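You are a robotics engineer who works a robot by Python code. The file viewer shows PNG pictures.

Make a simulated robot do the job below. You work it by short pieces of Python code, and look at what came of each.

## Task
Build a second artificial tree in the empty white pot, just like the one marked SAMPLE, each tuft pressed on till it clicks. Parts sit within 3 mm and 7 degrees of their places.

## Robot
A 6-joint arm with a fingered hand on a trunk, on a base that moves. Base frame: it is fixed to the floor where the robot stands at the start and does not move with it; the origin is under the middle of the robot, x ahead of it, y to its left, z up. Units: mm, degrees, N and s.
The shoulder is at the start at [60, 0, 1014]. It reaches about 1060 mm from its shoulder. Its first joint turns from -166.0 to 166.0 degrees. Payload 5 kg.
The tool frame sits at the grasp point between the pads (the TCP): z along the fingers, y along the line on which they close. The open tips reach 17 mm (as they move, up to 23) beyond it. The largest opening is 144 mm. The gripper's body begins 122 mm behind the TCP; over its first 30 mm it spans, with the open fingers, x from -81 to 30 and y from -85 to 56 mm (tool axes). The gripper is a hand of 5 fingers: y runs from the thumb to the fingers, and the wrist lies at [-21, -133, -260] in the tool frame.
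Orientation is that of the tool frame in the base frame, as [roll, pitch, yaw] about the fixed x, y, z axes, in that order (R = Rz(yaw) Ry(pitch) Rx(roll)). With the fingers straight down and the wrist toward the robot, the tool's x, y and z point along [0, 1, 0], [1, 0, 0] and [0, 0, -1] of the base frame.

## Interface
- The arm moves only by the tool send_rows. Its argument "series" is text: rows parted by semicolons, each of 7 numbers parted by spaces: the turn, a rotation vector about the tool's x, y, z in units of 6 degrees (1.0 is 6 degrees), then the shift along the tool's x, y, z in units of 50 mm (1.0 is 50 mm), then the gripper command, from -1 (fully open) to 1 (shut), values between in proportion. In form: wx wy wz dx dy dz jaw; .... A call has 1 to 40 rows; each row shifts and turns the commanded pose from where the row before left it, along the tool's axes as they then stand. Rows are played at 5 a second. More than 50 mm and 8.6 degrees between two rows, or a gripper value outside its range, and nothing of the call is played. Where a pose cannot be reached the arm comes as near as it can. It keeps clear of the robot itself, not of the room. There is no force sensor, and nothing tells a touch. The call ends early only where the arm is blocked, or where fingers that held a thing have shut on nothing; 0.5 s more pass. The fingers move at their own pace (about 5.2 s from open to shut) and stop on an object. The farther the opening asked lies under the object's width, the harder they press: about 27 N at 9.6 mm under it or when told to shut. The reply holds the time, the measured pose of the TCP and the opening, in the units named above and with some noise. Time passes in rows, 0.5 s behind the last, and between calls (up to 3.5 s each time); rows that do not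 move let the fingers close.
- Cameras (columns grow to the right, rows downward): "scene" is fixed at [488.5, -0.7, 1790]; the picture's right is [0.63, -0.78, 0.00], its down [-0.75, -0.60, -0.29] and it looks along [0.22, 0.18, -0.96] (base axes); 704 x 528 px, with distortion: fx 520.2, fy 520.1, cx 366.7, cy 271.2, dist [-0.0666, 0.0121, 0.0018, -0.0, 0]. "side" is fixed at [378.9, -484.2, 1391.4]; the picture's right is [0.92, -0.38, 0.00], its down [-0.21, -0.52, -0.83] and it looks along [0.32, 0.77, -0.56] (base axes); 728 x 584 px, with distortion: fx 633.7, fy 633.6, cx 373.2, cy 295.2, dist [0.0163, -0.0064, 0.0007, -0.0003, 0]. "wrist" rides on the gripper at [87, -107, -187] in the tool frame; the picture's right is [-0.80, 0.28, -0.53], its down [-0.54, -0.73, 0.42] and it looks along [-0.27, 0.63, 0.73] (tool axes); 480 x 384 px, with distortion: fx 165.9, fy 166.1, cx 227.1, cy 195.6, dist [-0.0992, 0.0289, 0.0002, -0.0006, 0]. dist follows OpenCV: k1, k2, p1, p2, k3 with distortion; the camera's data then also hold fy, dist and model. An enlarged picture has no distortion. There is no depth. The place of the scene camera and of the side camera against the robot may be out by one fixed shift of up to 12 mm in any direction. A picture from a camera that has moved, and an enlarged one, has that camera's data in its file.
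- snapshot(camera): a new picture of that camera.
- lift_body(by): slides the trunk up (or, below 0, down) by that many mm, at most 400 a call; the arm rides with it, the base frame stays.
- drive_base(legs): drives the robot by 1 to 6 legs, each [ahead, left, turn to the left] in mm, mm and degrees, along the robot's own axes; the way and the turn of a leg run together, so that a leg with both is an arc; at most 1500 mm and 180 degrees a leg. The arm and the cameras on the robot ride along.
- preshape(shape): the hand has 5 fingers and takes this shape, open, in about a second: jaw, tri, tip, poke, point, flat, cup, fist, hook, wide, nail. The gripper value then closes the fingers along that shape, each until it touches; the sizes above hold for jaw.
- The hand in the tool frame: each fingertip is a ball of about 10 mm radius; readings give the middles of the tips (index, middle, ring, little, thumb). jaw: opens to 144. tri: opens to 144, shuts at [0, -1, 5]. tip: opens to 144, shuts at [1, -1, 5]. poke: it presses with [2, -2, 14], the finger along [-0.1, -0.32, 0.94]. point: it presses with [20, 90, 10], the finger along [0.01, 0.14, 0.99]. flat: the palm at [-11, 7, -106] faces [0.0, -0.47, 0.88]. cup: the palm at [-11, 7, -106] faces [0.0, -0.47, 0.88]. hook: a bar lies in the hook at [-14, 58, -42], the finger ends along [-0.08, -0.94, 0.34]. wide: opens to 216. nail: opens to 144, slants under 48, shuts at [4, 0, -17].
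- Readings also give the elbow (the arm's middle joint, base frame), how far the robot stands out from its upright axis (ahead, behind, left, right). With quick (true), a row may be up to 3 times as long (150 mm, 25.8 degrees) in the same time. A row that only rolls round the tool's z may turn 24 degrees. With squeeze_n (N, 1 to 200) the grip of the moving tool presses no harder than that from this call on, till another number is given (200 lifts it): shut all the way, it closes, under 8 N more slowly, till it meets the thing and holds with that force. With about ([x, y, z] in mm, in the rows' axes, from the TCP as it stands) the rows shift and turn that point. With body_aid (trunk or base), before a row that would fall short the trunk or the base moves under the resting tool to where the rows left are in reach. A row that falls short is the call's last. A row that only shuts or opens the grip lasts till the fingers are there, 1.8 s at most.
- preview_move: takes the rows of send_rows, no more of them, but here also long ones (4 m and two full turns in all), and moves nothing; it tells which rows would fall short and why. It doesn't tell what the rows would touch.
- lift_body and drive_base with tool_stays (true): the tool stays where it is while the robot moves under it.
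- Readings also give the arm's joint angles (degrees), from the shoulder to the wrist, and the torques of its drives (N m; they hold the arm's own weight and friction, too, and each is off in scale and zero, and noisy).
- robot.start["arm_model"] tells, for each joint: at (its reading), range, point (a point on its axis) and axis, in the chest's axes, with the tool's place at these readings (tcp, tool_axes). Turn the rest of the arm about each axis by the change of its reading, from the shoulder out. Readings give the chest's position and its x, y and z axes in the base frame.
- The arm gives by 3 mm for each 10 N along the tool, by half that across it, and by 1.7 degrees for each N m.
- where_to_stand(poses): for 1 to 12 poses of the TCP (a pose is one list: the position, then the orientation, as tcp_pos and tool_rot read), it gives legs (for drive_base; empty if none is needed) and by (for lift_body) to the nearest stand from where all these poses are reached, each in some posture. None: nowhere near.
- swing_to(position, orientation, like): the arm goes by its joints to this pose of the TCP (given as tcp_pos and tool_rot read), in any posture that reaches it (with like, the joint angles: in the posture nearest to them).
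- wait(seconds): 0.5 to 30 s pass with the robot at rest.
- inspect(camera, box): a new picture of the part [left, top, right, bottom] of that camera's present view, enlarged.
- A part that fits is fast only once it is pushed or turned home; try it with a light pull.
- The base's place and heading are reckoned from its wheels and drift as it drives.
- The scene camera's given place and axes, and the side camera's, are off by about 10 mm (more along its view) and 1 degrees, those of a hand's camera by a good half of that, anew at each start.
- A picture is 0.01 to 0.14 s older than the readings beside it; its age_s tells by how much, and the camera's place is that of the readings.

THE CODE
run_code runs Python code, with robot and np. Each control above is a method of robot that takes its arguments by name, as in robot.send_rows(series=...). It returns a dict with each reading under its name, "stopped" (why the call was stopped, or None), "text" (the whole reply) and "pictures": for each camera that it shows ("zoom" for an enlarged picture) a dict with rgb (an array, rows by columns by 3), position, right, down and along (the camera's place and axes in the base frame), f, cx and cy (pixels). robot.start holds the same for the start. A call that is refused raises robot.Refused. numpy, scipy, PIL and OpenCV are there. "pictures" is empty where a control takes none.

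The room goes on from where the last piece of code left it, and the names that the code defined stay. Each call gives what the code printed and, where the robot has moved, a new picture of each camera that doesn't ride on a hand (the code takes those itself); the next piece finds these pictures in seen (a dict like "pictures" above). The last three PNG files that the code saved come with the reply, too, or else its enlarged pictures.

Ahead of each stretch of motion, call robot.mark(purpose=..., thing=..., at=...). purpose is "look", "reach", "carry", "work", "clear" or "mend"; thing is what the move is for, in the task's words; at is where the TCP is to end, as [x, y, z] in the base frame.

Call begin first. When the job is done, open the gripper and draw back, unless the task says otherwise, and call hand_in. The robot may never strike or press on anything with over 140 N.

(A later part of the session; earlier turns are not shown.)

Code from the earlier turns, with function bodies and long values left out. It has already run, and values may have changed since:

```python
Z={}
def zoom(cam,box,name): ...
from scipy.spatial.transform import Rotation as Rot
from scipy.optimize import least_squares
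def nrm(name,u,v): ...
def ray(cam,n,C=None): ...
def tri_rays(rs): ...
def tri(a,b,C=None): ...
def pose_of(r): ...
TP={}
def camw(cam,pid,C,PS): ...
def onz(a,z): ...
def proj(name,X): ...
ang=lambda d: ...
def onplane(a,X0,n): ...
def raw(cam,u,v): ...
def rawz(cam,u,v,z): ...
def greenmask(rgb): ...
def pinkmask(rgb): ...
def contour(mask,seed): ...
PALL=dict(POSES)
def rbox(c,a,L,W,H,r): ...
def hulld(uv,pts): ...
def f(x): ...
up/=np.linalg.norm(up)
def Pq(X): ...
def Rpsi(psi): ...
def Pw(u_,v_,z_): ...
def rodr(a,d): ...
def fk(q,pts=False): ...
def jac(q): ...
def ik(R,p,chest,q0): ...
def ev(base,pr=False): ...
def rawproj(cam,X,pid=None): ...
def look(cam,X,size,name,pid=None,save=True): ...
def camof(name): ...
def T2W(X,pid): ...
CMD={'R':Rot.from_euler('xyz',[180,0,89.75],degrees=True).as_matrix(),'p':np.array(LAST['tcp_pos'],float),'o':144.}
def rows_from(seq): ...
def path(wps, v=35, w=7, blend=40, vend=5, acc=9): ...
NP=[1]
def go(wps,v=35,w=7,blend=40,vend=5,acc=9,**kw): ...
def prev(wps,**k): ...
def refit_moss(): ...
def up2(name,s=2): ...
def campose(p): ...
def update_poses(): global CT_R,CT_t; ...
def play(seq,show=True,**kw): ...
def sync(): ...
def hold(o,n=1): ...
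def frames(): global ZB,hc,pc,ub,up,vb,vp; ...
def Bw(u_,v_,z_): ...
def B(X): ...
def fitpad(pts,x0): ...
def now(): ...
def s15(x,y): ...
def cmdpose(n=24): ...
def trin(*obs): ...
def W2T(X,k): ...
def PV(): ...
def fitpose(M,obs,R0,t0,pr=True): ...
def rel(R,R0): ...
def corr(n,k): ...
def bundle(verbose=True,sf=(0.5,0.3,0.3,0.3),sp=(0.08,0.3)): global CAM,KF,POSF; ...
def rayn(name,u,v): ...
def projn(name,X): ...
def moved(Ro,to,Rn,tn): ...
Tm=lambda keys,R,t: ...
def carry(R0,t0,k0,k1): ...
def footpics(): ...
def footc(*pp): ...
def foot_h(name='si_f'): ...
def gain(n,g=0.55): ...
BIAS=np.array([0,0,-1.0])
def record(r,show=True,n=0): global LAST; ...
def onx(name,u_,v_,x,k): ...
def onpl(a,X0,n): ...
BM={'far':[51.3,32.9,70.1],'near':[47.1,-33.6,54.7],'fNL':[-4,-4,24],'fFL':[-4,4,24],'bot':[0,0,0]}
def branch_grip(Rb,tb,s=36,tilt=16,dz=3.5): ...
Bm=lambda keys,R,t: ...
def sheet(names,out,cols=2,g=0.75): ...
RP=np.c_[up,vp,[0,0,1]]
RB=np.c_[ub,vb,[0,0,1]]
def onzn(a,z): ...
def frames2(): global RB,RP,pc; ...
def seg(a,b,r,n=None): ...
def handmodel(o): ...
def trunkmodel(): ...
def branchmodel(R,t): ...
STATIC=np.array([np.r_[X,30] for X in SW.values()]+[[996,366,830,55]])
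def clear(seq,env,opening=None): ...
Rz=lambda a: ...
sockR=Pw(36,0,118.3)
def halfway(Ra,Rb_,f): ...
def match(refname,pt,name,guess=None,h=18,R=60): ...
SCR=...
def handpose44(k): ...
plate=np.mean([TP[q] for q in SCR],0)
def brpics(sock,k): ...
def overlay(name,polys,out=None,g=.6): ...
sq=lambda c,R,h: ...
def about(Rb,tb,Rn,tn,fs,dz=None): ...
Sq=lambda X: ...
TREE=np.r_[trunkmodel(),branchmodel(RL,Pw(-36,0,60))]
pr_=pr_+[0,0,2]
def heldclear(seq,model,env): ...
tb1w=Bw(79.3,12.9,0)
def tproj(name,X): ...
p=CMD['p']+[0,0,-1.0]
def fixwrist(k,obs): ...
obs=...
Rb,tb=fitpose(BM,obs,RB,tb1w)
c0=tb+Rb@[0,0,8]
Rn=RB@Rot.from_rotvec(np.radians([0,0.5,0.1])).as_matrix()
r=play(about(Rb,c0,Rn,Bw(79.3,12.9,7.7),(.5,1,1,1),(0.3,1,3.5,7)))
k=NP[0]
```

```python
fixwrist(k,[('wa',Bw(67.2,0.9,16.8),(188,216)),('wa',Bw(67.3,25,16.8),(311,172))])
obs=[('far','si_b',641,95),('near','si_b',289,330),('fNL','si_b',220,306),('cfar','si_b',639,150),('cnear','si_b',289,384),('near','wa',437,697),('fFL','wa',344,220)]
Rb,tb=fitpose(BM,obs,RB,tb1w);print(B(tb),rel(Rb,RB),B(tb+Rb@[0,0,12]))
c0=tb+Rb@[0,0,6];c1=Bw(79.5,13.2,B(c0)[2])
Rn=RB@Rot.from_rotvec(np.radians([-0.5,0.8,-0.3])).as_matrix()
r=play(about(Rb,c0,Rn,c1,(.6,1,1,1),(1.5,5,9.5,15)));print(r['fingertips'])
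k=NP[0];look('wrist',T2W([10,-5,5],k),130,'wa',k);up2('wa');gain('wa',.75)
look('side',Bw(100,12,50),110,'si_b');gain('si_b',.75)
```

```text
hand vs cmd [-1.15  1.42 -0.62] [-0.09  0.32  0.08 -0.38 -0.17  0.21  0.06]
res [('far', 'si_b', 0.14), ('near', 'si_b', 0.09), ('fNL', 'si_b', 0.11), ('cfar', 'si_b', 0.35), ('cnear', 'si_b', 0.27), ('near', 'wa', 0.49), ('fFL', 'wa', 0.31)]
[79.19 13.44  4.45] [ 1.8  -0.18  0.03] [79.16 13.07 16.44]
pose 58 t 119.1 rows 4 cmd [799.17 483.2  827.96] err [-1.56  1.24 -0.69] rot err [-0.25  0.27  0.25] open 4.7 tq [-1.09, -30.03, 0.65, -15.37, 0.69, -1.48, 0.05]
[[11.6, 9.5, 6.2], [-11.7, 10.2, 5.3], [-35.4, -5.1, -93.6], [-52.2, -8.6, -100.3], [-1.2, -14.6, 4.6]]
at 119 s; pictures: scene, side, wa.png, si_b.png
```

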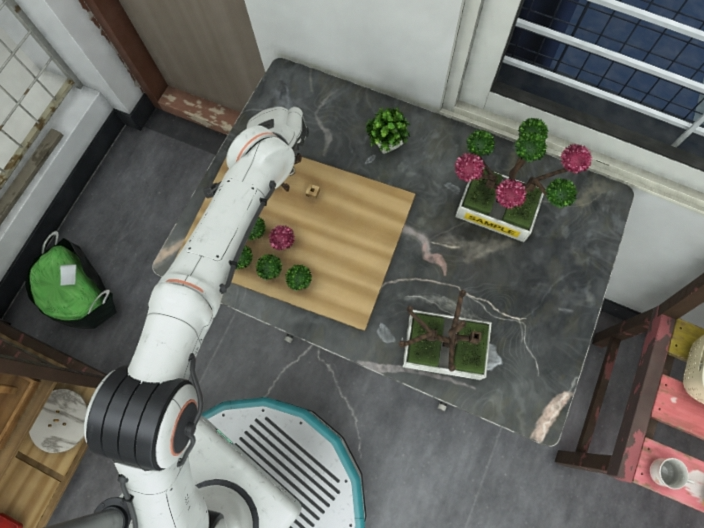

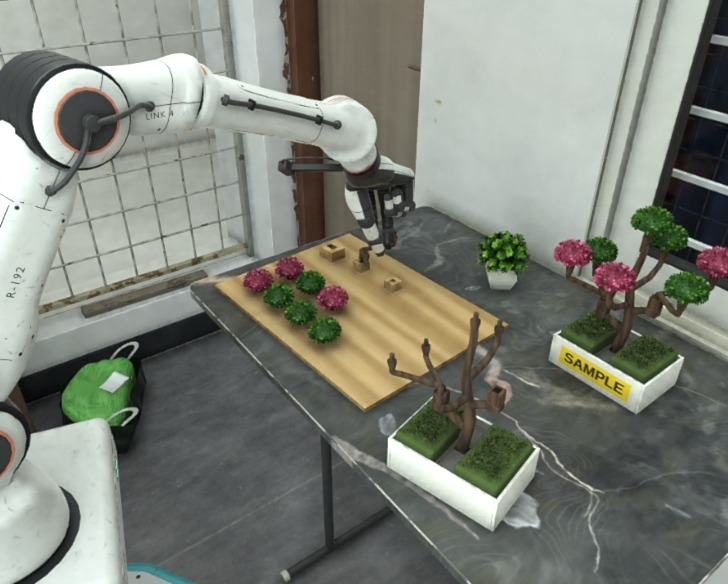

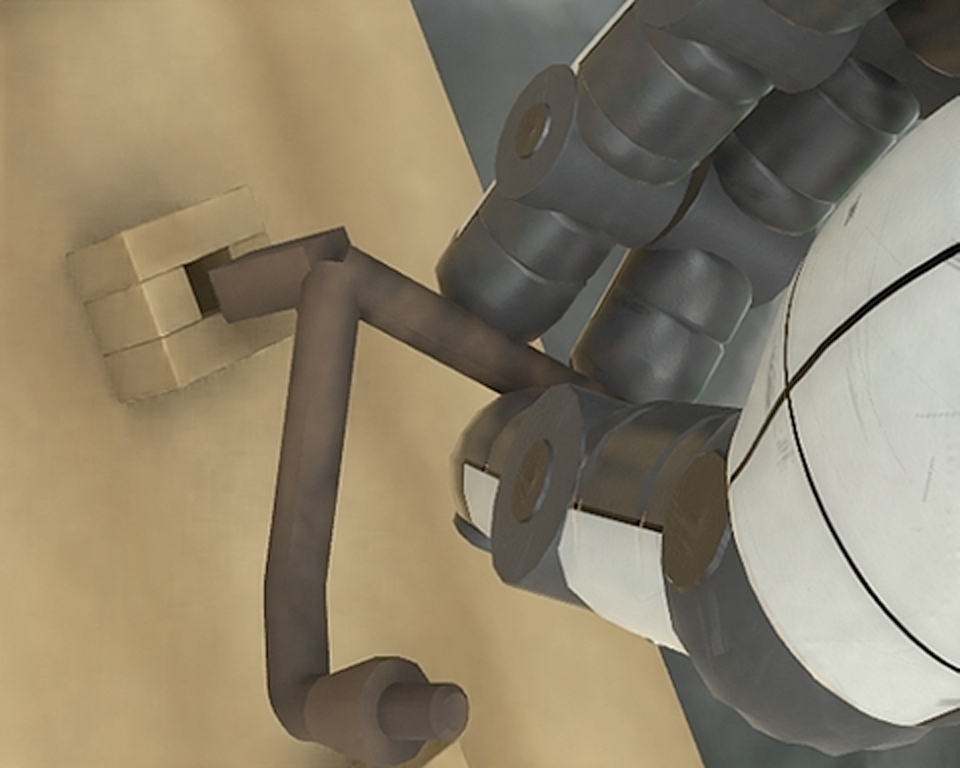

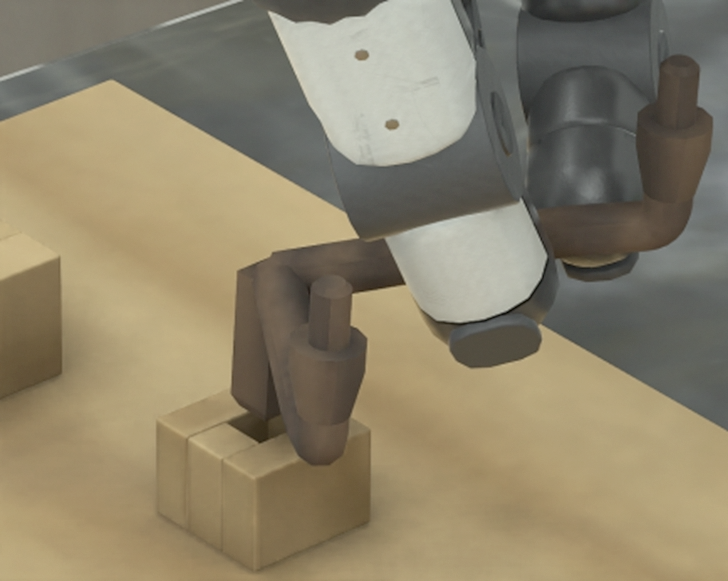

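```python
fixwrist(k,[('wa',Bw(67.2,0.9,16.8),(121,234)),('wa',Bw(67.3,25,16.8),(248,185))])
obs=[('far','si_b',680,65),('near','si_b',332,288),('fNL','si_b',237,270),('bNL','si_b',231,393),('cfar','si_b',675,118),('cnear','si_b',328,342),('near','wa',450,712),('fFL','wa',344,226),('bNL','wa',206,270),('bNR','wa',225,322)]
Rb,tb=fitpose(BM,obs,RB,tb1w);print(B(tb),rel(Rb,RB))
Rm,pm=POSF[k];RbT=Rm.T@Rb;tbT=Rm.T@(tb-pm)
RsR=RP@Rot.from_rotvec(np.radians([0.2,-0.9,0])).as_matrix();sRc=Pw(33.6,-0.4,118.8)
tn=sRc+[0,0,5.5];Rr=RsR@RbT.T;pr_=tn-Rr@tbT-BIAS
p0=CMD['p']
wp=[(p0+[0,0,32],None,None),([835,200,1000],Rr,None),(Pw(62,95,225),None,None),(pr_+[0,0,28],None,None),(pr_,None,None)]
seq=path(wp,v=30,w=7.5,blend=25,vend=3,acc=5)
Hm=np.r_[branchmodel(RbT,tbT),[np.r_[tbT+RbT@[0,0,z],5] for z in(4,10,16)]]
c1=[c[0] for c in clear(seq,np.r_[TREE,STATIC],5)];c2=heldclear(seq,Hm,np.r_[TREE,STATIC]);print(min(c1),c2[-10:])
assert min(c1)>12 and min(c2[:-4])>12
r=play(seq+[seq[-1]]);print(r['fingertips'],r['joint angles'])
k=NP[0]
brpics(sockR,k)
look('side',sockR+25*up+[0,0,35],140,'si_b',save=False);look('scene',T2W(plate,k),90,'sc_pl',save=False);look('scene',sockR+20*up+[0,0,20],140,'sc_b',save=False)
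sheet(['si_f','si_b','sc_pl','sc_b'],'sheet',g=.7)
print(projn('sc_pl',[T2W(TP[s_],k) for s_ in SCR]).ravel())
for n in('si_f','wf'): print(n,projn(n,Bm(['fNL','fFL','bNL','bNR','bFR','bFL'],RsR,tn)).round().tolist())
```

```text
hand vs cmd [-0.43  0.66 -0.75] [-0.06  0.09  0.06 -0.12 -0.06  0.1   0.04]
res [('far', 'si_b', 0.21), ('near', 'si_b', 0.13), ('fNL', 'si_b', 0.23), ('bNL', 'si_b', 0.18), ('cfar', 'si_b', 0.16), ('cnear', 'si_b', 0.15), ('near', 'wa', 0.18), ('fFL', 'wa', 0.67), ('bNL', 'wa', 0.17), ('bNR', 'wa', 0.35)]
[80.48 12.48 20.42] [-0.68  1.65  2.23]
24 [42, 35, 31, 31, 36, 26, 23, 16, 8, 4]
pose 59 t 125.8 rows 29 cmd [751.59 -47.39 966.74] err [-0.68  1.12  1.57] rot err [-0.19  0.17 -0.2 ] open 4.5 tq [-1.6, -25.78, 0.65, -13.74, 2.35, 0.76, 0.08]
[[11.6, 9.5, 6.2], [-11.7, 10.2, 5.3], [-35.4, -5.1, -93.6], [-52.2, -8.6, -100.3], [0.1, -14.8, 3.7]] [29.0, 18.2, 0.0, 77.3, 11.8, 89.6, -130.5]
cell 800 600
[321.47 400.7  222.96 238.41 390.15 156.01 493.81 314.09]
si_f [[274.0, 120.0], [323.0, 70.0], [247.0, 329.0], [333.0, 368.0], [380.0, 318.0], [294.0, 279.0]]
wf [[569.0, 270.0], [647.0, 229.0], [387.0, 325.0], [427.0, 423.0], [505.0, 382.0], [465.0, 285.0]]
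at 126 s; pictures: scene, side, wf.png, wa.png, sheet.png
```

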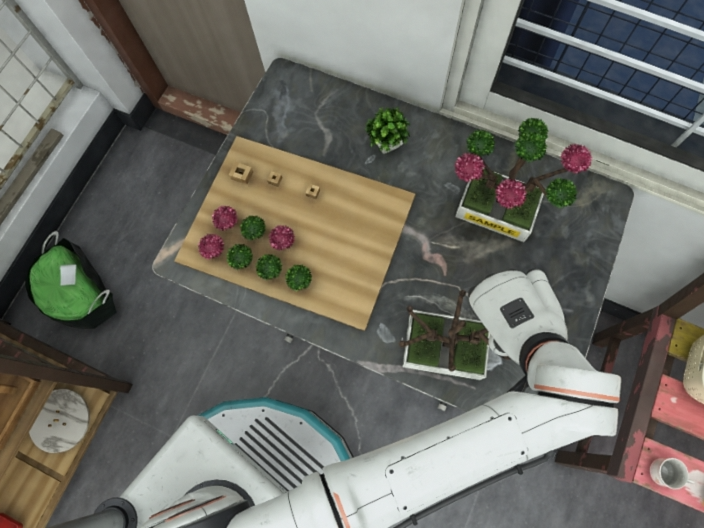

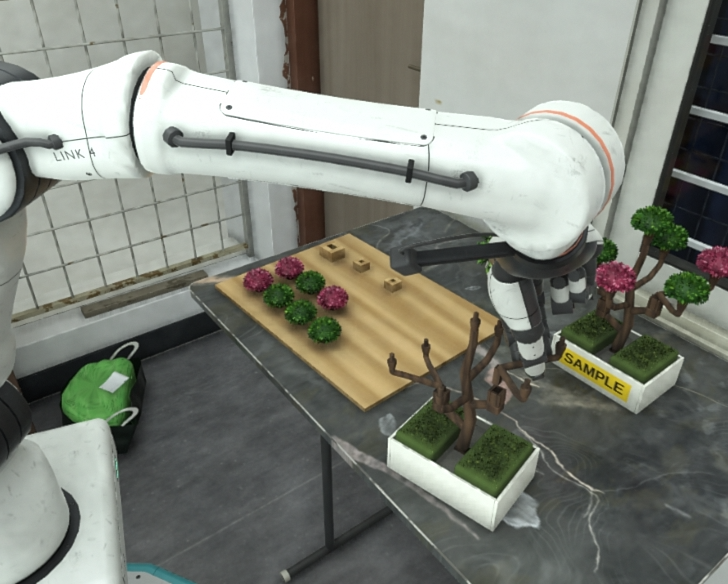

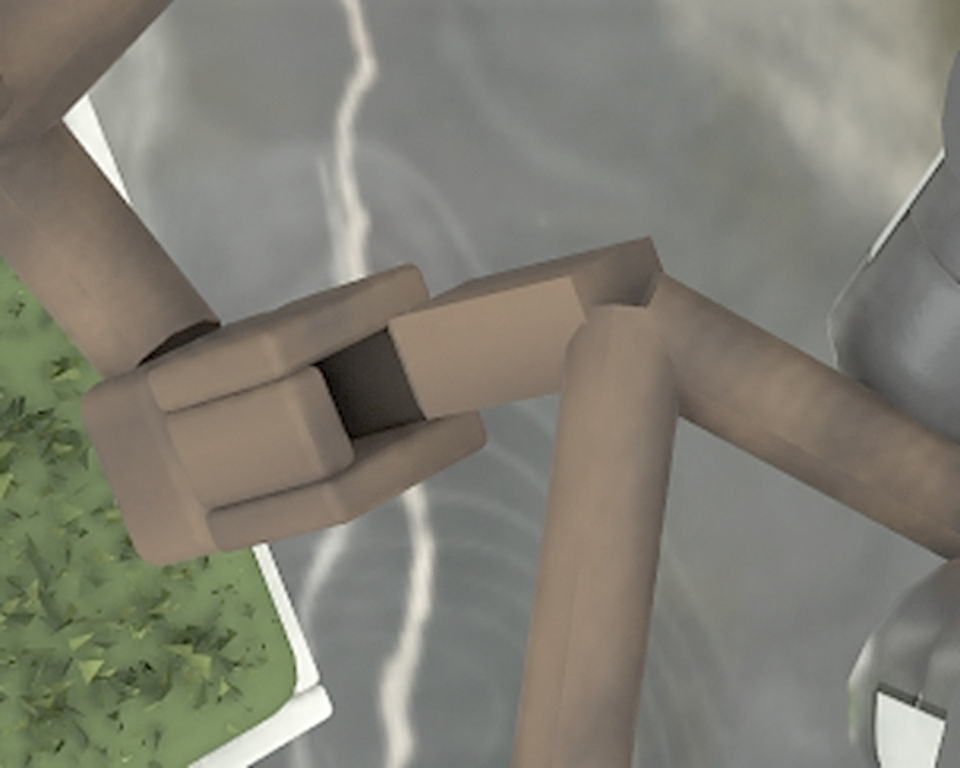

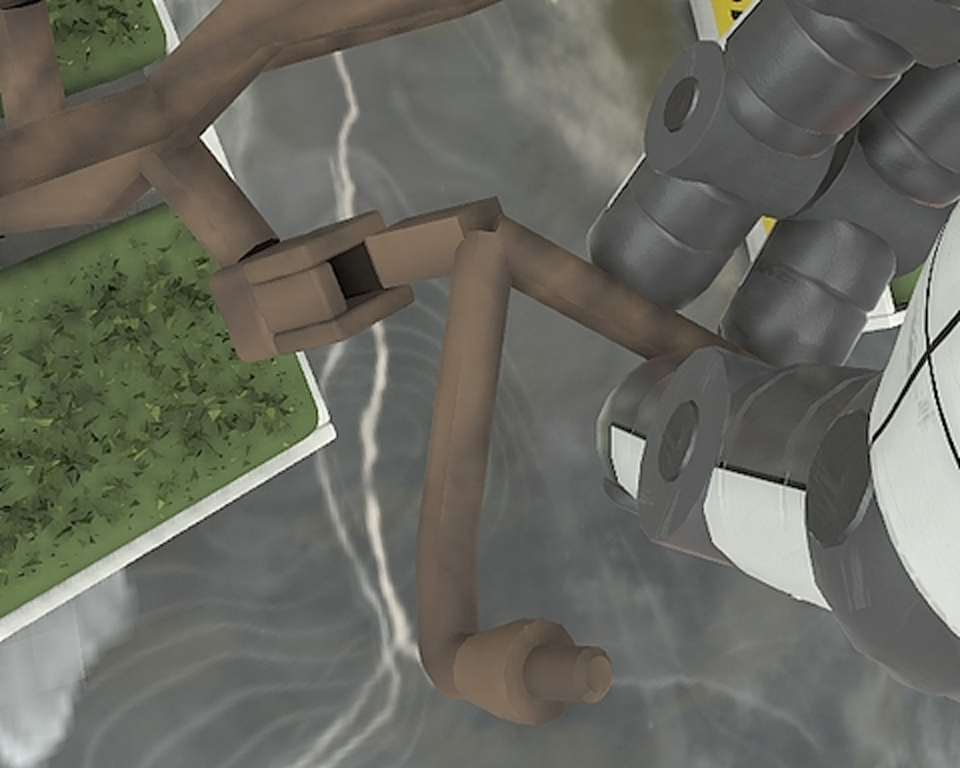

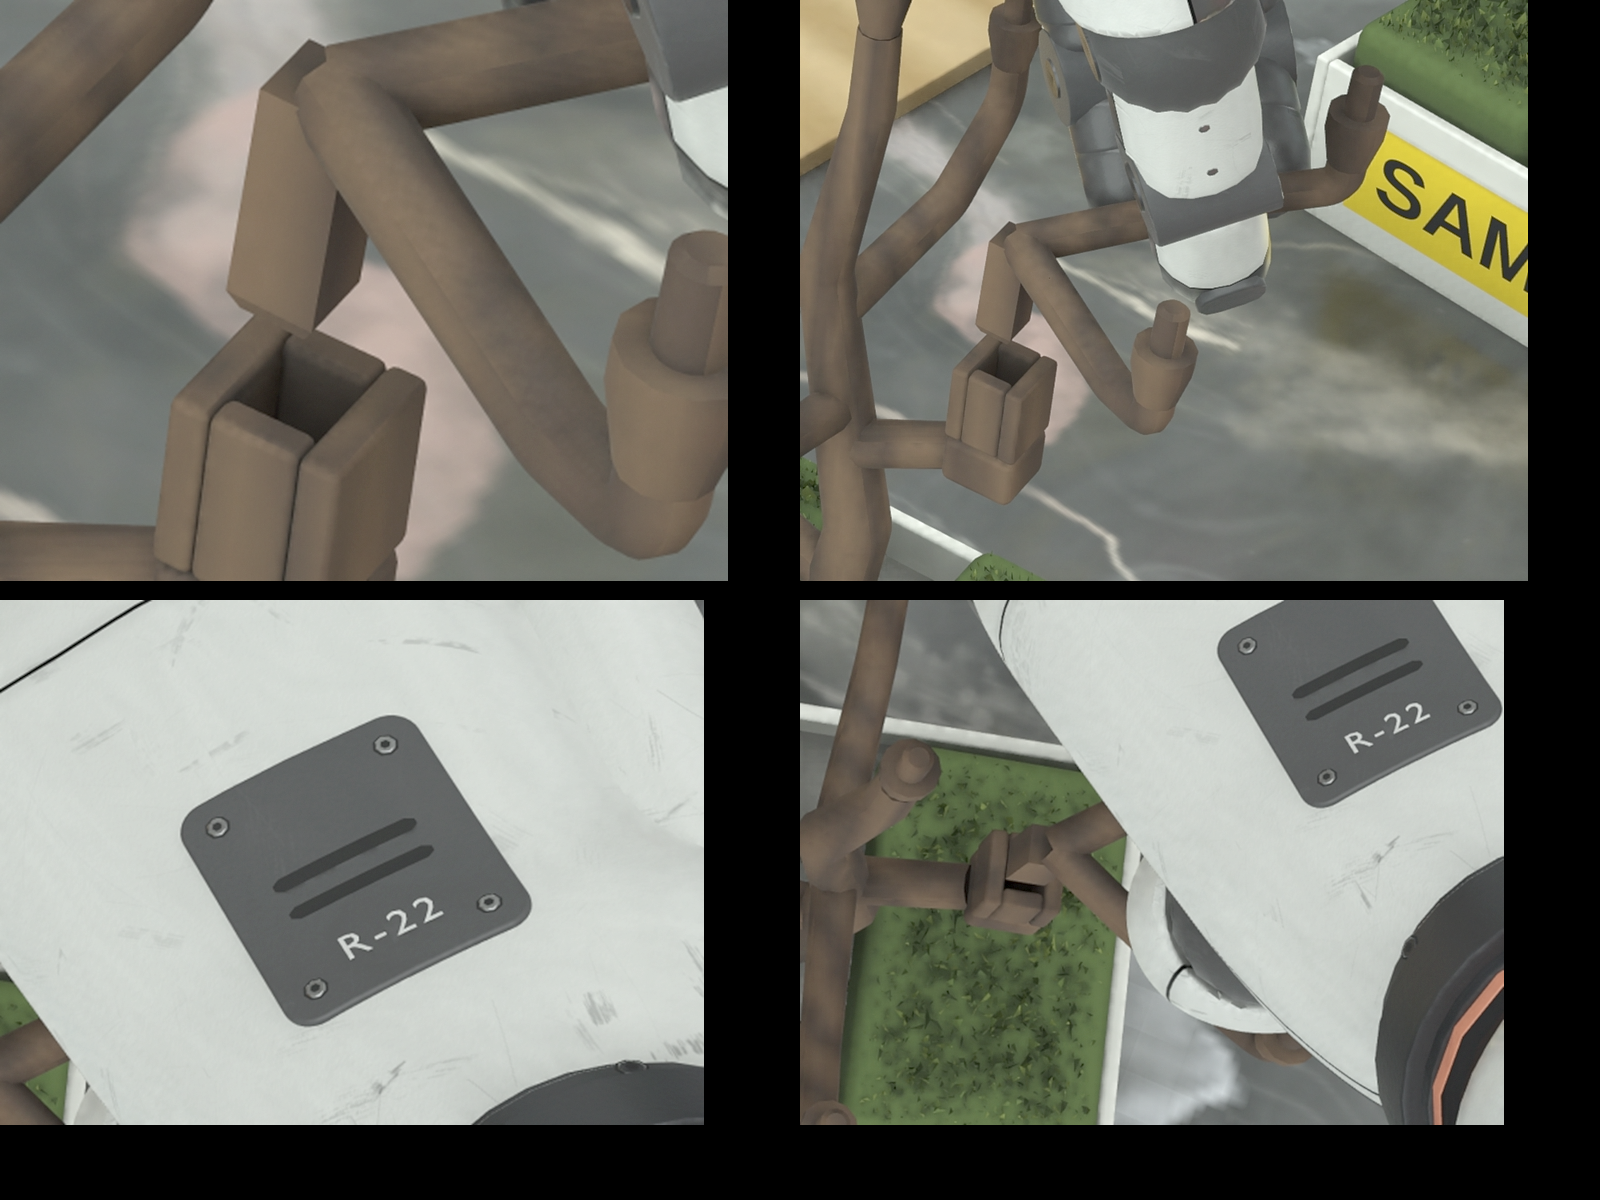

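```python
SM={'a':[-7.6,-7.6,-.4],'b':[7.6,7.6,-.4],'c':[7.6,-7.6,-.4],'d':[-7.6,7.6,-.4],'o':[0,0,0]}
R_,t_=PALL[k]
scr=[('s1',(315.5,388.5)),('s2',(217.5,227)),('s3',(385.5,145)),('s4',(489.5,302.5))]
def f(x):
    POSF[k]=(R_,t_+x[:3]);S=x[3:]+sRc;r=[(projn('sc_pl',R_@TP[n]+t_+x[:3])[0]-p_)/8 for n,p_ in scr]
    r+=[(projn('wf',S+RP@SM[n])[0]-p_)/13 for n,p_ in(('a',(267,333)),('d',(415,263)),('b',(487,440)),('c',(345,520)))]
    r+=[(projn('si_f',S+RP@SM[n])[0]-p_)/12 for n,p_ in(('a',(172,402)),('b',(427,382)),('c',(330,478)),('o',(299,389)))]
    r+=[(projn('sc_a',S)[0]-(567,305))/4]
    return np.concatenate(r)
s=least_squares(f,np.zeros(6));f(s.x);S=sRc+s.x[3:];print(s.x,s.fun.round(2),Pq(S))
obs=[('fNL','si_f',261,91),('fFL','si_f',310,39),('bNL','si_f',226,292),('bNR','si_f',313,329),('bFR','si_f',360,281),('fNL','wf',569,277),('fFL','wf',650,237),('bNL','wf',387,320),('bNR','wf',425,420),('near','wa',593,673),('near','si_b',374,312),('far','si_b',569,76),('cnear','si_b',365,350),('cfar','si_b',558,114)]
Rb,tb=fitpose(BM,obs,RP,tn);print(Pq(tb),rel(Rb,RP))
r=play(about(Rb,tb,RsR,S+[0,0,1.5],(.5,1,1,1,1),(2,3,1,0,0)));print(r['fingertips'])
POSF[NP[0]]=(PALL[NP[0]][0],PALL[NP[0]][1]+s.x[:3]);k=NP[0];brpics(sockR,k)
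```

```text
[ 0.94  1.4  -0.53 -0.6  -0.36  0.63] [-0.01  0.08 -0.03  0.06 -0.17  0.02 -0.25  0.02 -0.19 -0.02  0.12 -0.28  0.09 -0.08 -0.39  0.07  0.13 -0.16 -0.17  0.03  0.49  0.07  0.09 -0.12
 -0.01  0.18] [ 33.62  -1.1  119.43]
res [('fNL', 'si_f', 0.4), ('fFL', 'si_f', 0.34), ('bNL', 'si_f', 0.32), ('bNR', 'si_f', 0.61), ('bFR', 'si_f', 0.38), ('fNL', 'wf', 0.64), ('fFL', 'wf', 0.71), ('bNL', 'wf', 0.09), ('bNR', 'wf', 0.18), ('near', 'wa', 1.55), ('near', 'si_b', 0.35), ('far', 'si_b', 0.12), ('cnear', 'si_b', 0.08), ('cfar', 'si_b', 0.47)]
[ 32.04  -1.51 127.8 ] [ 1.09 -0.21 -0.45]
pose 60 t 127.0 rows 5 cmd [753.11 -47.65 959.87] err [-0.09  1.82  1.12] rot err [-0.2  -0.01 -0.22] open 4.5 tq [-1.17, -26.57, 0.27, -13.56, 2.45, 0.68, -0.02]
[[11.6, 9.5, 6.2], [-11.7, 10.2, 5.3], [-35.4, -5.1, -93.6], [-52.2, -8.6, -100.3], [0.1, -14.8, 3.7]]
at 127 s; pictures: scene, side, si_f.png, wf.png, wa.png
```

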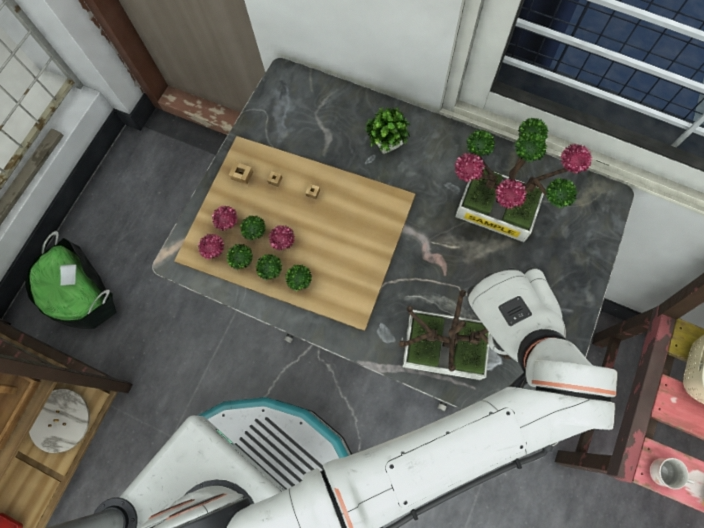

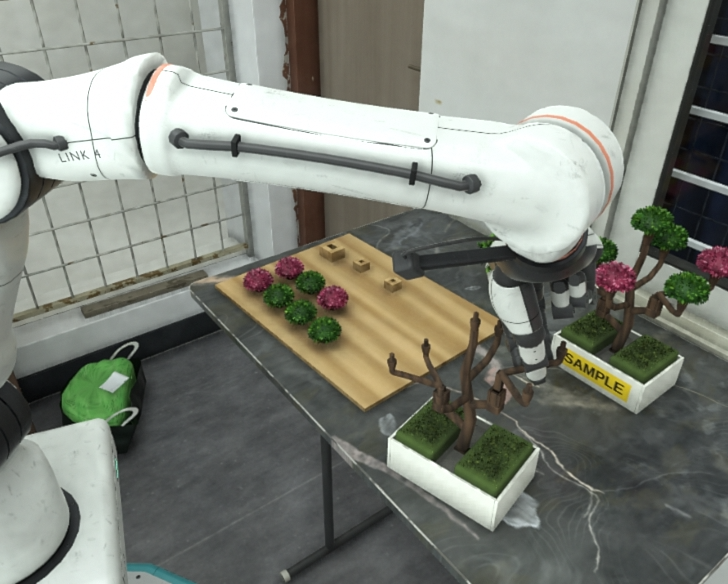

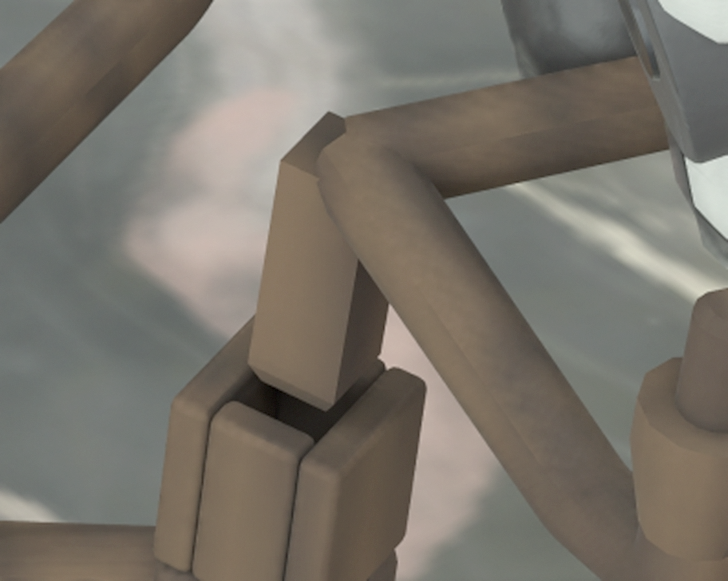

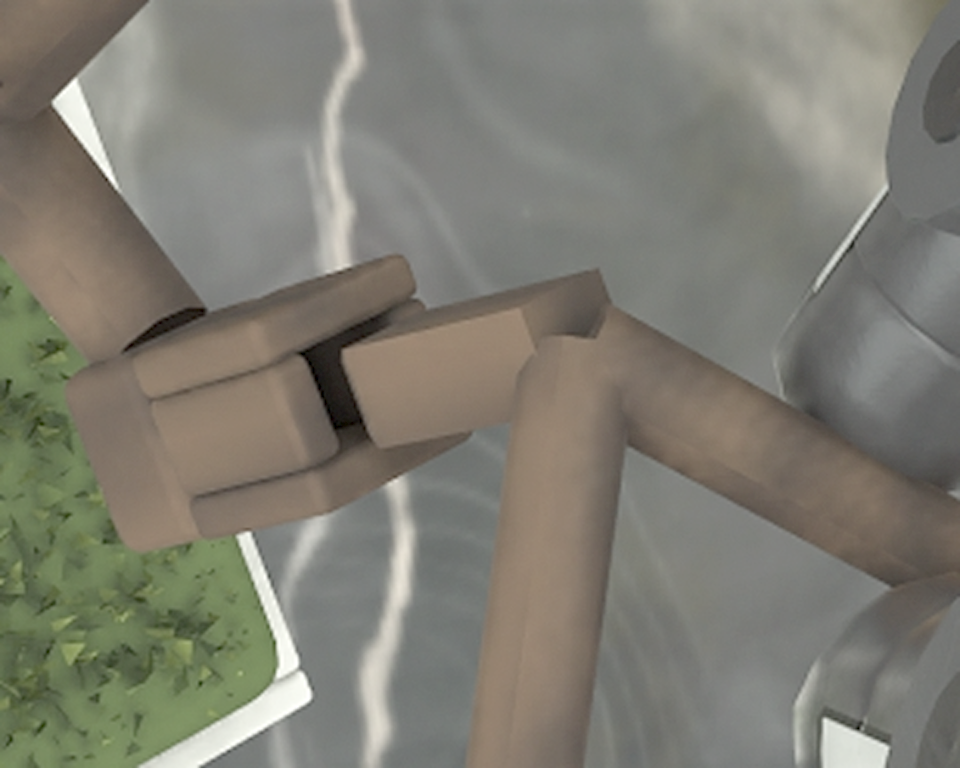

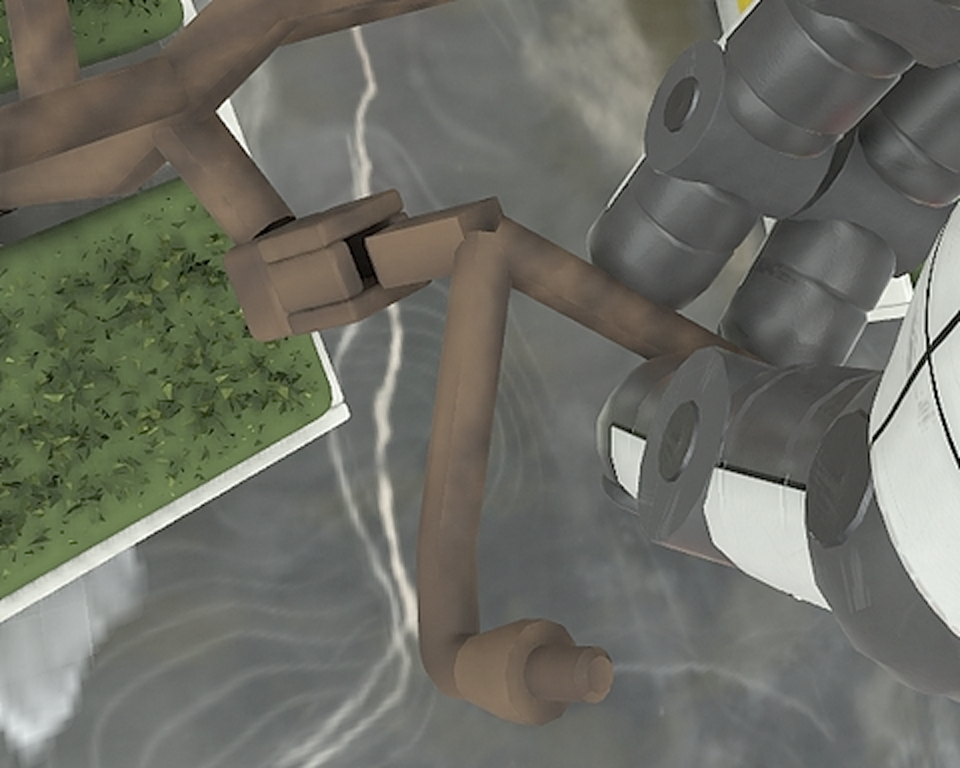

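```python
import inspect as _i
print(BM); print(SM)
print(CMD, S, Pq(S)); print(RsR)
print([k for k in Z.keys()][-20:])
```

```text
{'far': [51.3, 32.9, 69.7], 'near': [47.1, -33.6, 54.3], 'fNL': [-4, -4, 24], 'fFL': [-4, 4, 24], 'bot': [0, 0, 0], 'bNL': [-4, -4, 1.7], 'bFL': [-4, 4, 1.7], 'bFR': [4, 4, 1.7], 'bNR': [4, -4, 1.7], 'cfar': [51.3, 32.9, 60.7], 'cnear': [47.1, -33.6, 45.3]}
{'a': [-7.6, -7.6, -0.4], 'b': [7.6, 7.6, -0.4], 'c': [7.6, -7.6, -0.4], 'd': [-7.6, 7.6, -0.4], 'o': [0, 0, 0]}
{'R': array([[-0.87,  0.45,  0.21],
       [ 0.43,  0.89, -0.14],
       [-0.25, -0.03, -0.97]]), 'p': array([753.11, -47.65, 959.87]), 'o': 0} [721.54 -33.2  920.12] [ 33.62  -1.1  119.43]
[[ 0.49  0.87 -0.01]
 [-0.87  0.49  0.01]
 [ 0.02  0.    1.  ]]
['wa_16', 'si_f2_16', 'sc_f2_16', 'si_sfoot', 'si_f0', 'wb', 'sc_t1', 'si_t1', 'si_t2', 'sc_t2', 'sc_t3', 'sc_t4', 'w44', 'si44', 'sc_pl44', 'si_pl44', 'w44b', 'sc_pl', 'si_pl', 'si_ss']
at 127 s; pictures: none, as the robot has not moved
```

```python
k=NP[0]
Ws=lambda key:RsR@np.array(SM[key])+S
print([(kk,projn('si_f',Ws(kk))[0].round()) for kk in 'abco'])
fixwrist(k,[('wf',Ws('a'),(250,323)),('wf',Ws('d'),(403,253)),('wf',Ws('c'),(326,510)),('wf',Ws('b'),(472,432))])
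obs=[('fNL','si_f',280,161),('fFL','si_f',329,111),('bNL','si_f',248,363),('bNR','si_f',334,402),('bFR','si_f',381,353),('fNL','wf',520,307),('fFL','wf',598,269),('bNL','wf',340,349),('bNR','wf',378,448)]
Rb,tb=fitpose(BM,obs,RsR,S)
print(rel(Rb,RsR),RsR.T@(tb-S))
brpics(S,k)
```

```text
[('a', array([173., 401.])), ('b', array([425., 381.])), ('c', array([336., 478.])), ('o', array([300., 388.]))]
hand vs cmd [0.38 0.55 0.36] [ 0.08 -0.   -0.04 -0.05 -0.2   0.08  0.18 -0.04  0.06  0.08  0.2 ]
res [('fNL', 'si_f', 0.04), ('fFL', 'si_f', 0.13), ('bNL', 'si_f', 0.02), ('bNR', 'si_f', 0.25), ('bFR', 'si_f', 0.02), ('fNL', 'wf', 0.13), ('fFL', 'wf', 0.15), ('bNL', 'wf', 0.08), ('bNR', 'wf', 0.05)]
[0.97 1.48 0.07] [0.68 0.47 1.61]
at 127 s; pictures: si_f.png, wf.png, wa.png
```

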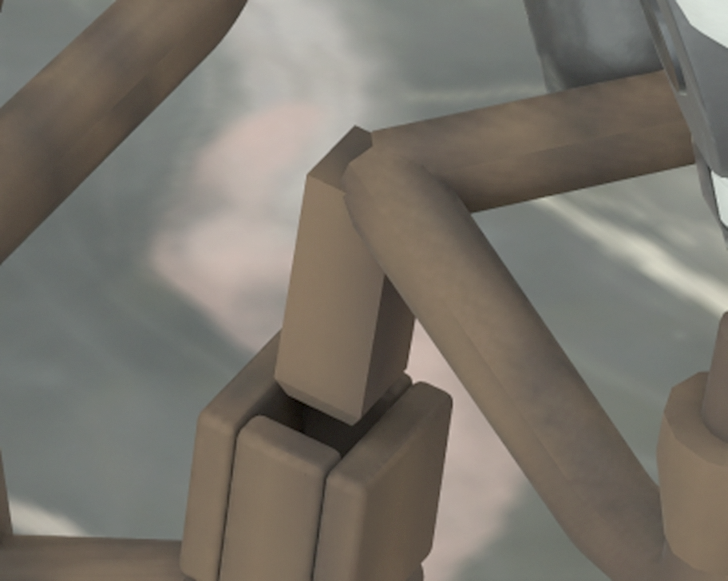

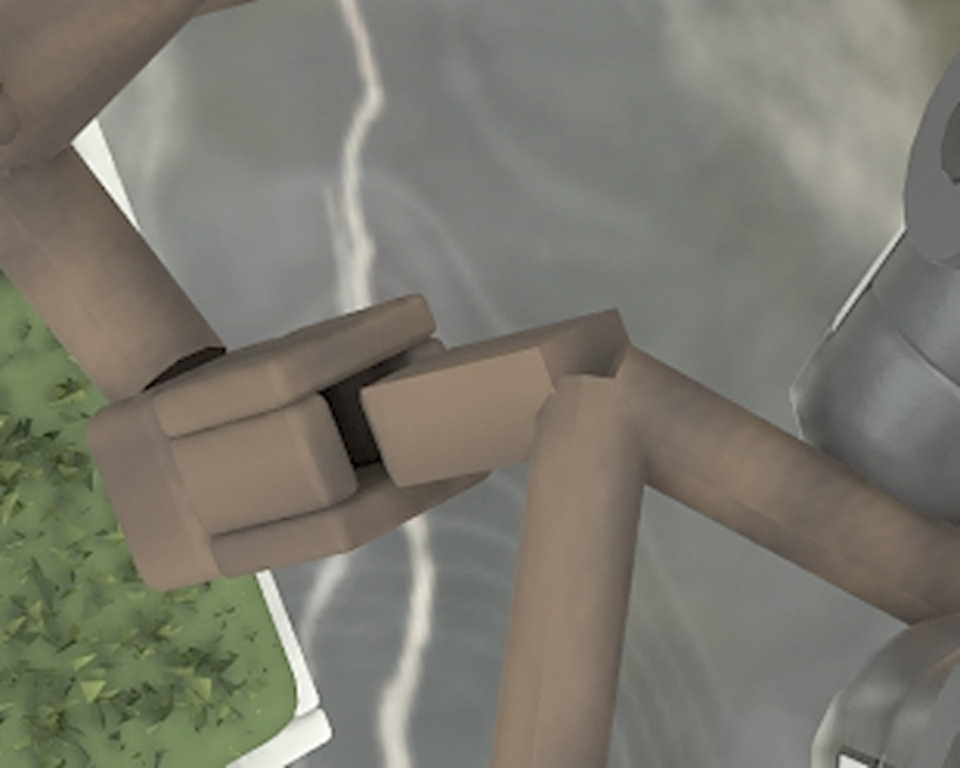

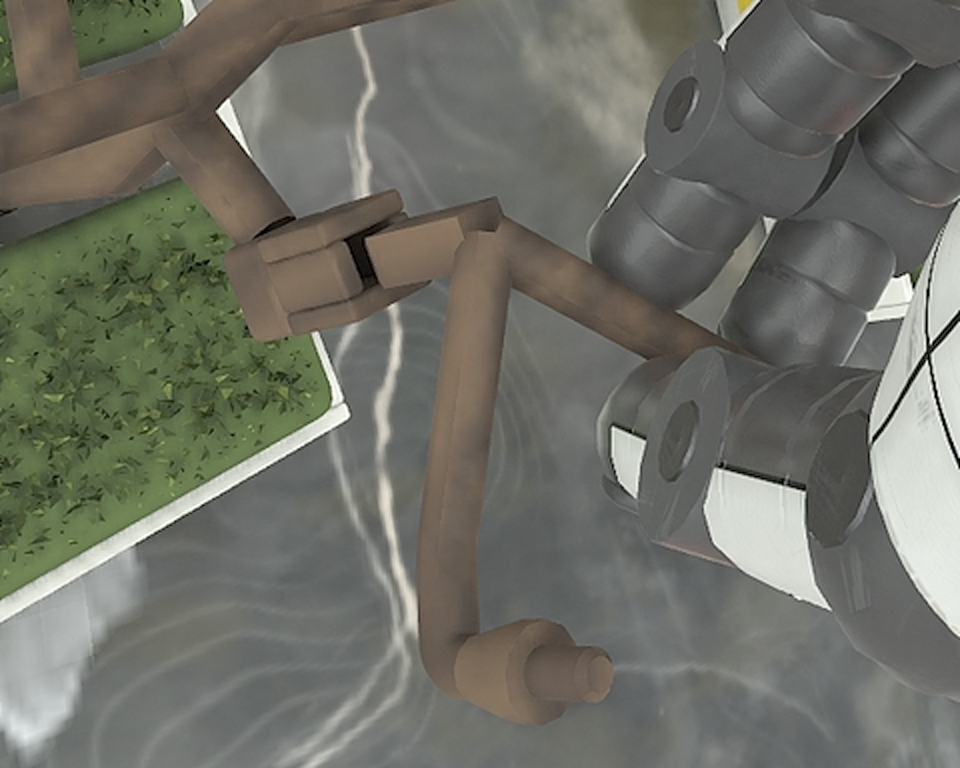

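```python
obs=[('fNL','si_f',307,178),('fFL','si_f',355,126),('bNL','si_f',275,379),('bNR','si_f',360,419),('bFR','si_f',408,369),('fNL','wf',540,348),('fFL','wf',617,310),('bNL','wf',360,389),('bNR','wf',399,487),('near','wa',599,678)]
Rb,tb=fitpose(BM,obs,RsR,S)
print(rel(Rb,RsR),RsR.T@(tb-S))
print([(kk,projn('si_f',Ws(kk))[0].round(),projn('wf',Ws(kk))[0].round()) for kk in 'abcd'])
print(rel(RsR,RP))
```

```text
res [('fNL', 'si_f', 0.36), ('fFL', 'si_f', 0.14), ('bNL', 'si_f', 0.24), ('bNR', 'si_f', 0.29), ('bFR', 'si_f', 0.2), ('fNL', 'wf', 0.42), ('fFL', 'wf', 0.6), ('bNL', 'wf', 0.08), ('bNR', 'wf', 0.08), ('near', 'wa', 0.5)]
[-0.48  0.47  0.49] [0.77 0.68 1.02]
[('a', array([200., 416.]), array([270., 363.])), ('b', array([452., 395.]), array([493., 472.])), ('c', array([363., 492.]), array([344., 550.])), ('d', array([290., 321.]), array([422., 293.]))]
[ 0.2 -0.9 -0. ]
at 127 s; pictures: none, as the robot has not moved
```

```python
robot.mark(purpose='work',thing='right branch into its socket on the trunk',at=list(CMD['p']+[0,0,-19]))
d=RsR@[-0.7,-0.55,0];p0=CMD['p'].copy();R0_=CMD['R']
seq=[(R0_,p0+d,0),(R0_,p0+d-RsR[:,2]*1.0,0),(R0_,p0+d-RsR[:,2]*2.5,0),(R0_,p0+d-RsR[:,2]*4,0),(R0_,p0+d-RsR[:,2]*5.5,0)]
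r=play(seq);k=NP[0];brpics(S,k)
```

```text
pose 61 t 128.3 rows 5 cmd [752.35 -47.37 954.35] err [-0.99 -1.28  1.25] rot err [-0.17 -0.05 -0.34] open 4.6 tq [-0.69, -24.87, 0.36, -13.79, 2.14, 0.88, 0.02]
at 128 s; pictures: scene, side, si_f.png, wf.png, wa.png
```

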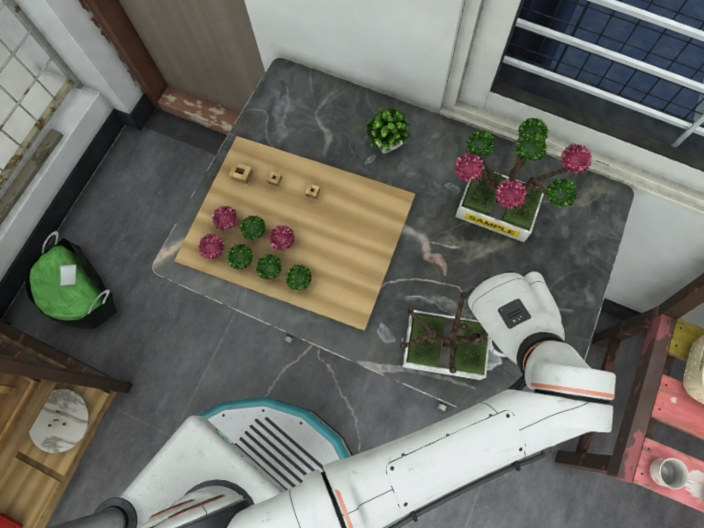

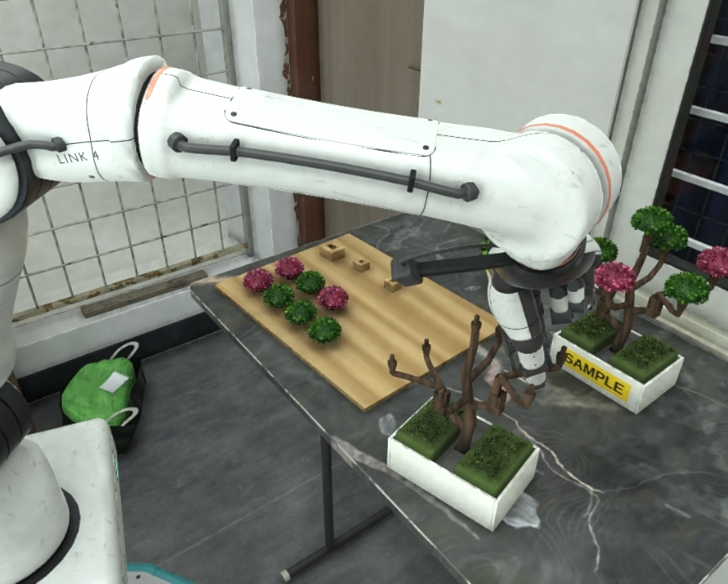

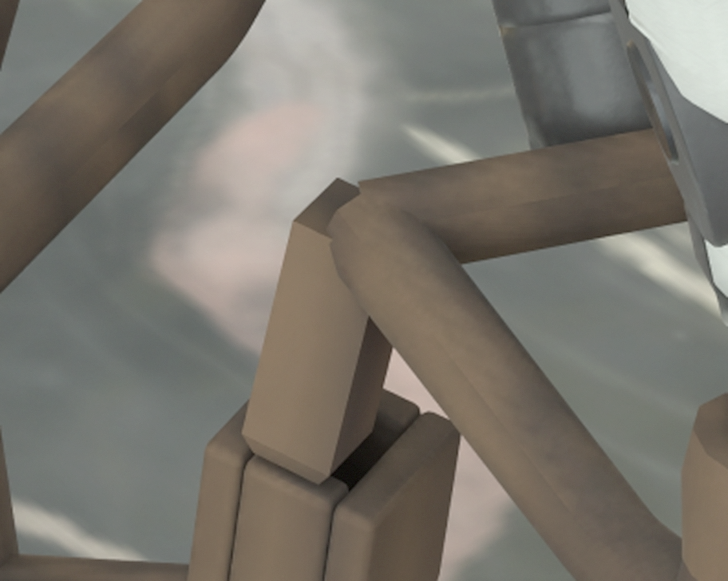

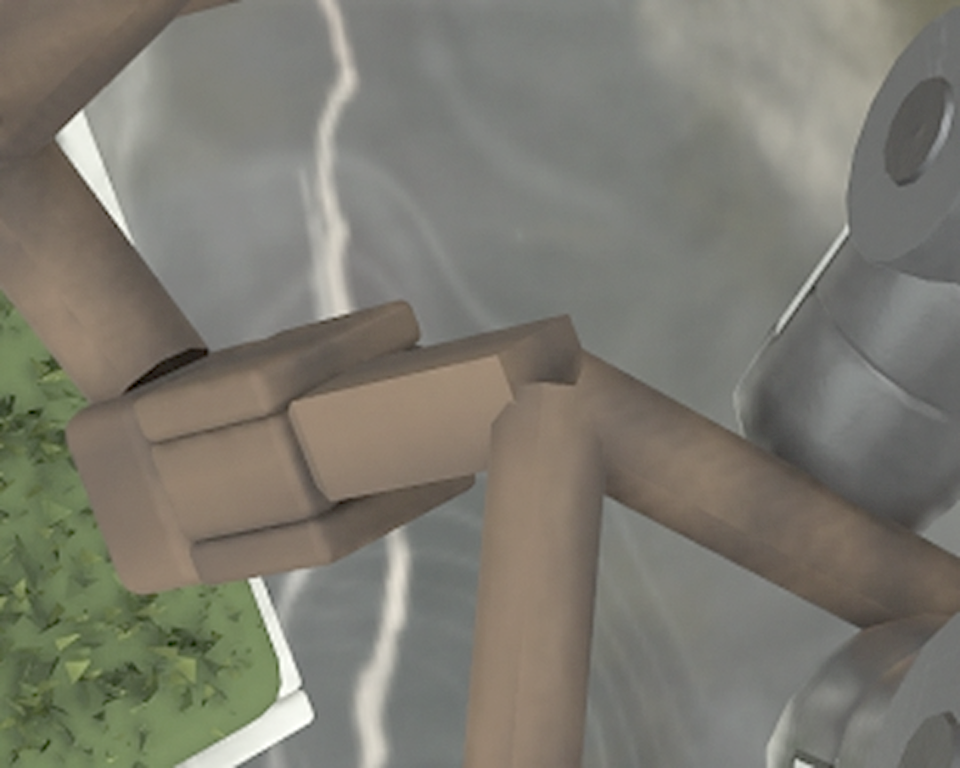

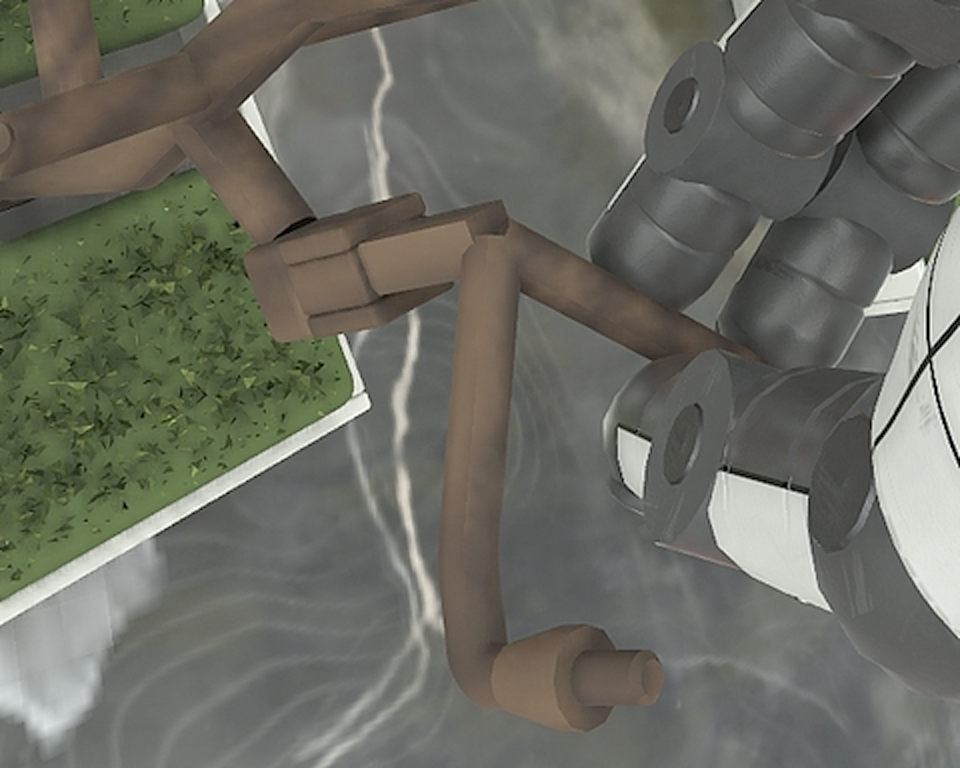

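```python
POSF[k]=(POSF[60][0],POSF[60][1]+(CMD['p']-p0))
so=[('a','si_f',207,446),('b','si_f',460,430),('c','si_f',369,525),('a','wf',255,372),('d','wf',405,301),('c','wf',330,561),('b','wf',474,481)]
Rs2,S2=fitpose(SM,so,RsR,S);print('sock',rel(Rs2,RP),Pq(S2))
obs=[('fNL','si_f',293,222),('fFL','si_f',337,178),('bNL','si_f',242,437),('bNR','si_f',329,476),('bFR','si_f',375,430),('fNL','wf',498,355),('fFL','wf',569,316),('bNL','wf',289,402),('bNR','wf',328,501),('near','wa',651,678)]
Rb,tb=fitpose(BM,obs,RsR,S)
print(rel(Rb,RP),RP.T@(tb-S2))
Rb_,tb_=fitpose(BM,obs[:-1],RsR,S)
print(rel(Rb_,RP),RP.T@(tb_-S2))
look('side',Pw(0,0,160),220,'si_t');look('scene',Pw(0,0,160),260,'sc_t');look('side',Pw(45,0,150),120,'si_b')
for n in['si_t','sc_t','si_b']:gain(n,.7)
```

```text
res [('a', 'si_f', 0.42), ('b', 'si_f', 0.37), ('c', 'si_f', 0.31), ('a', 'wf', 0.26), ('d', 'wf', 0.13), ('c', 'wf', 0.58), ('b', 'wf', 0.29)]
sock [ 0.51  0.38 -0.37] [ 34.66  -0.29 116.23]
res [('fNL', 'si_f', 0.51), ('fFL', 'si_f', 0.32), ('bNL', 'si_f', 0.33), ('bNR', 'si_f', 0.27), ('bFR', 'si_f', 0.2), ('fNL', 'wf', 0.37), ('fFL', 'wf', 0.62), ('bNL', 'wf', 0.33), ('bNR', 'wf', 0.24), ('near', 'wa', 0.29)]
[-6.57  1.17  2.28] [-0.88 -3.75  0.02]
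res [('fNL', 'si_f', 0.31), ('fFL', 'si_f', 0.32), ('bNL', 'si_f', 0.41), ('bNR', 'si_f', 0.18), ('bFR', 'si_f', 0.03), ('fNL', 'wf', 0.44), ('fFL', 'wf', 0.38), ('bNL', 'wf', 0.22), ('bNR', 'wf', 0.27)]
[-5.06  1.82  1.52] [-0.94 -3.7   0.23]
at 128 s; pictures: si_t.png, sc_t.png, si_b.png
```

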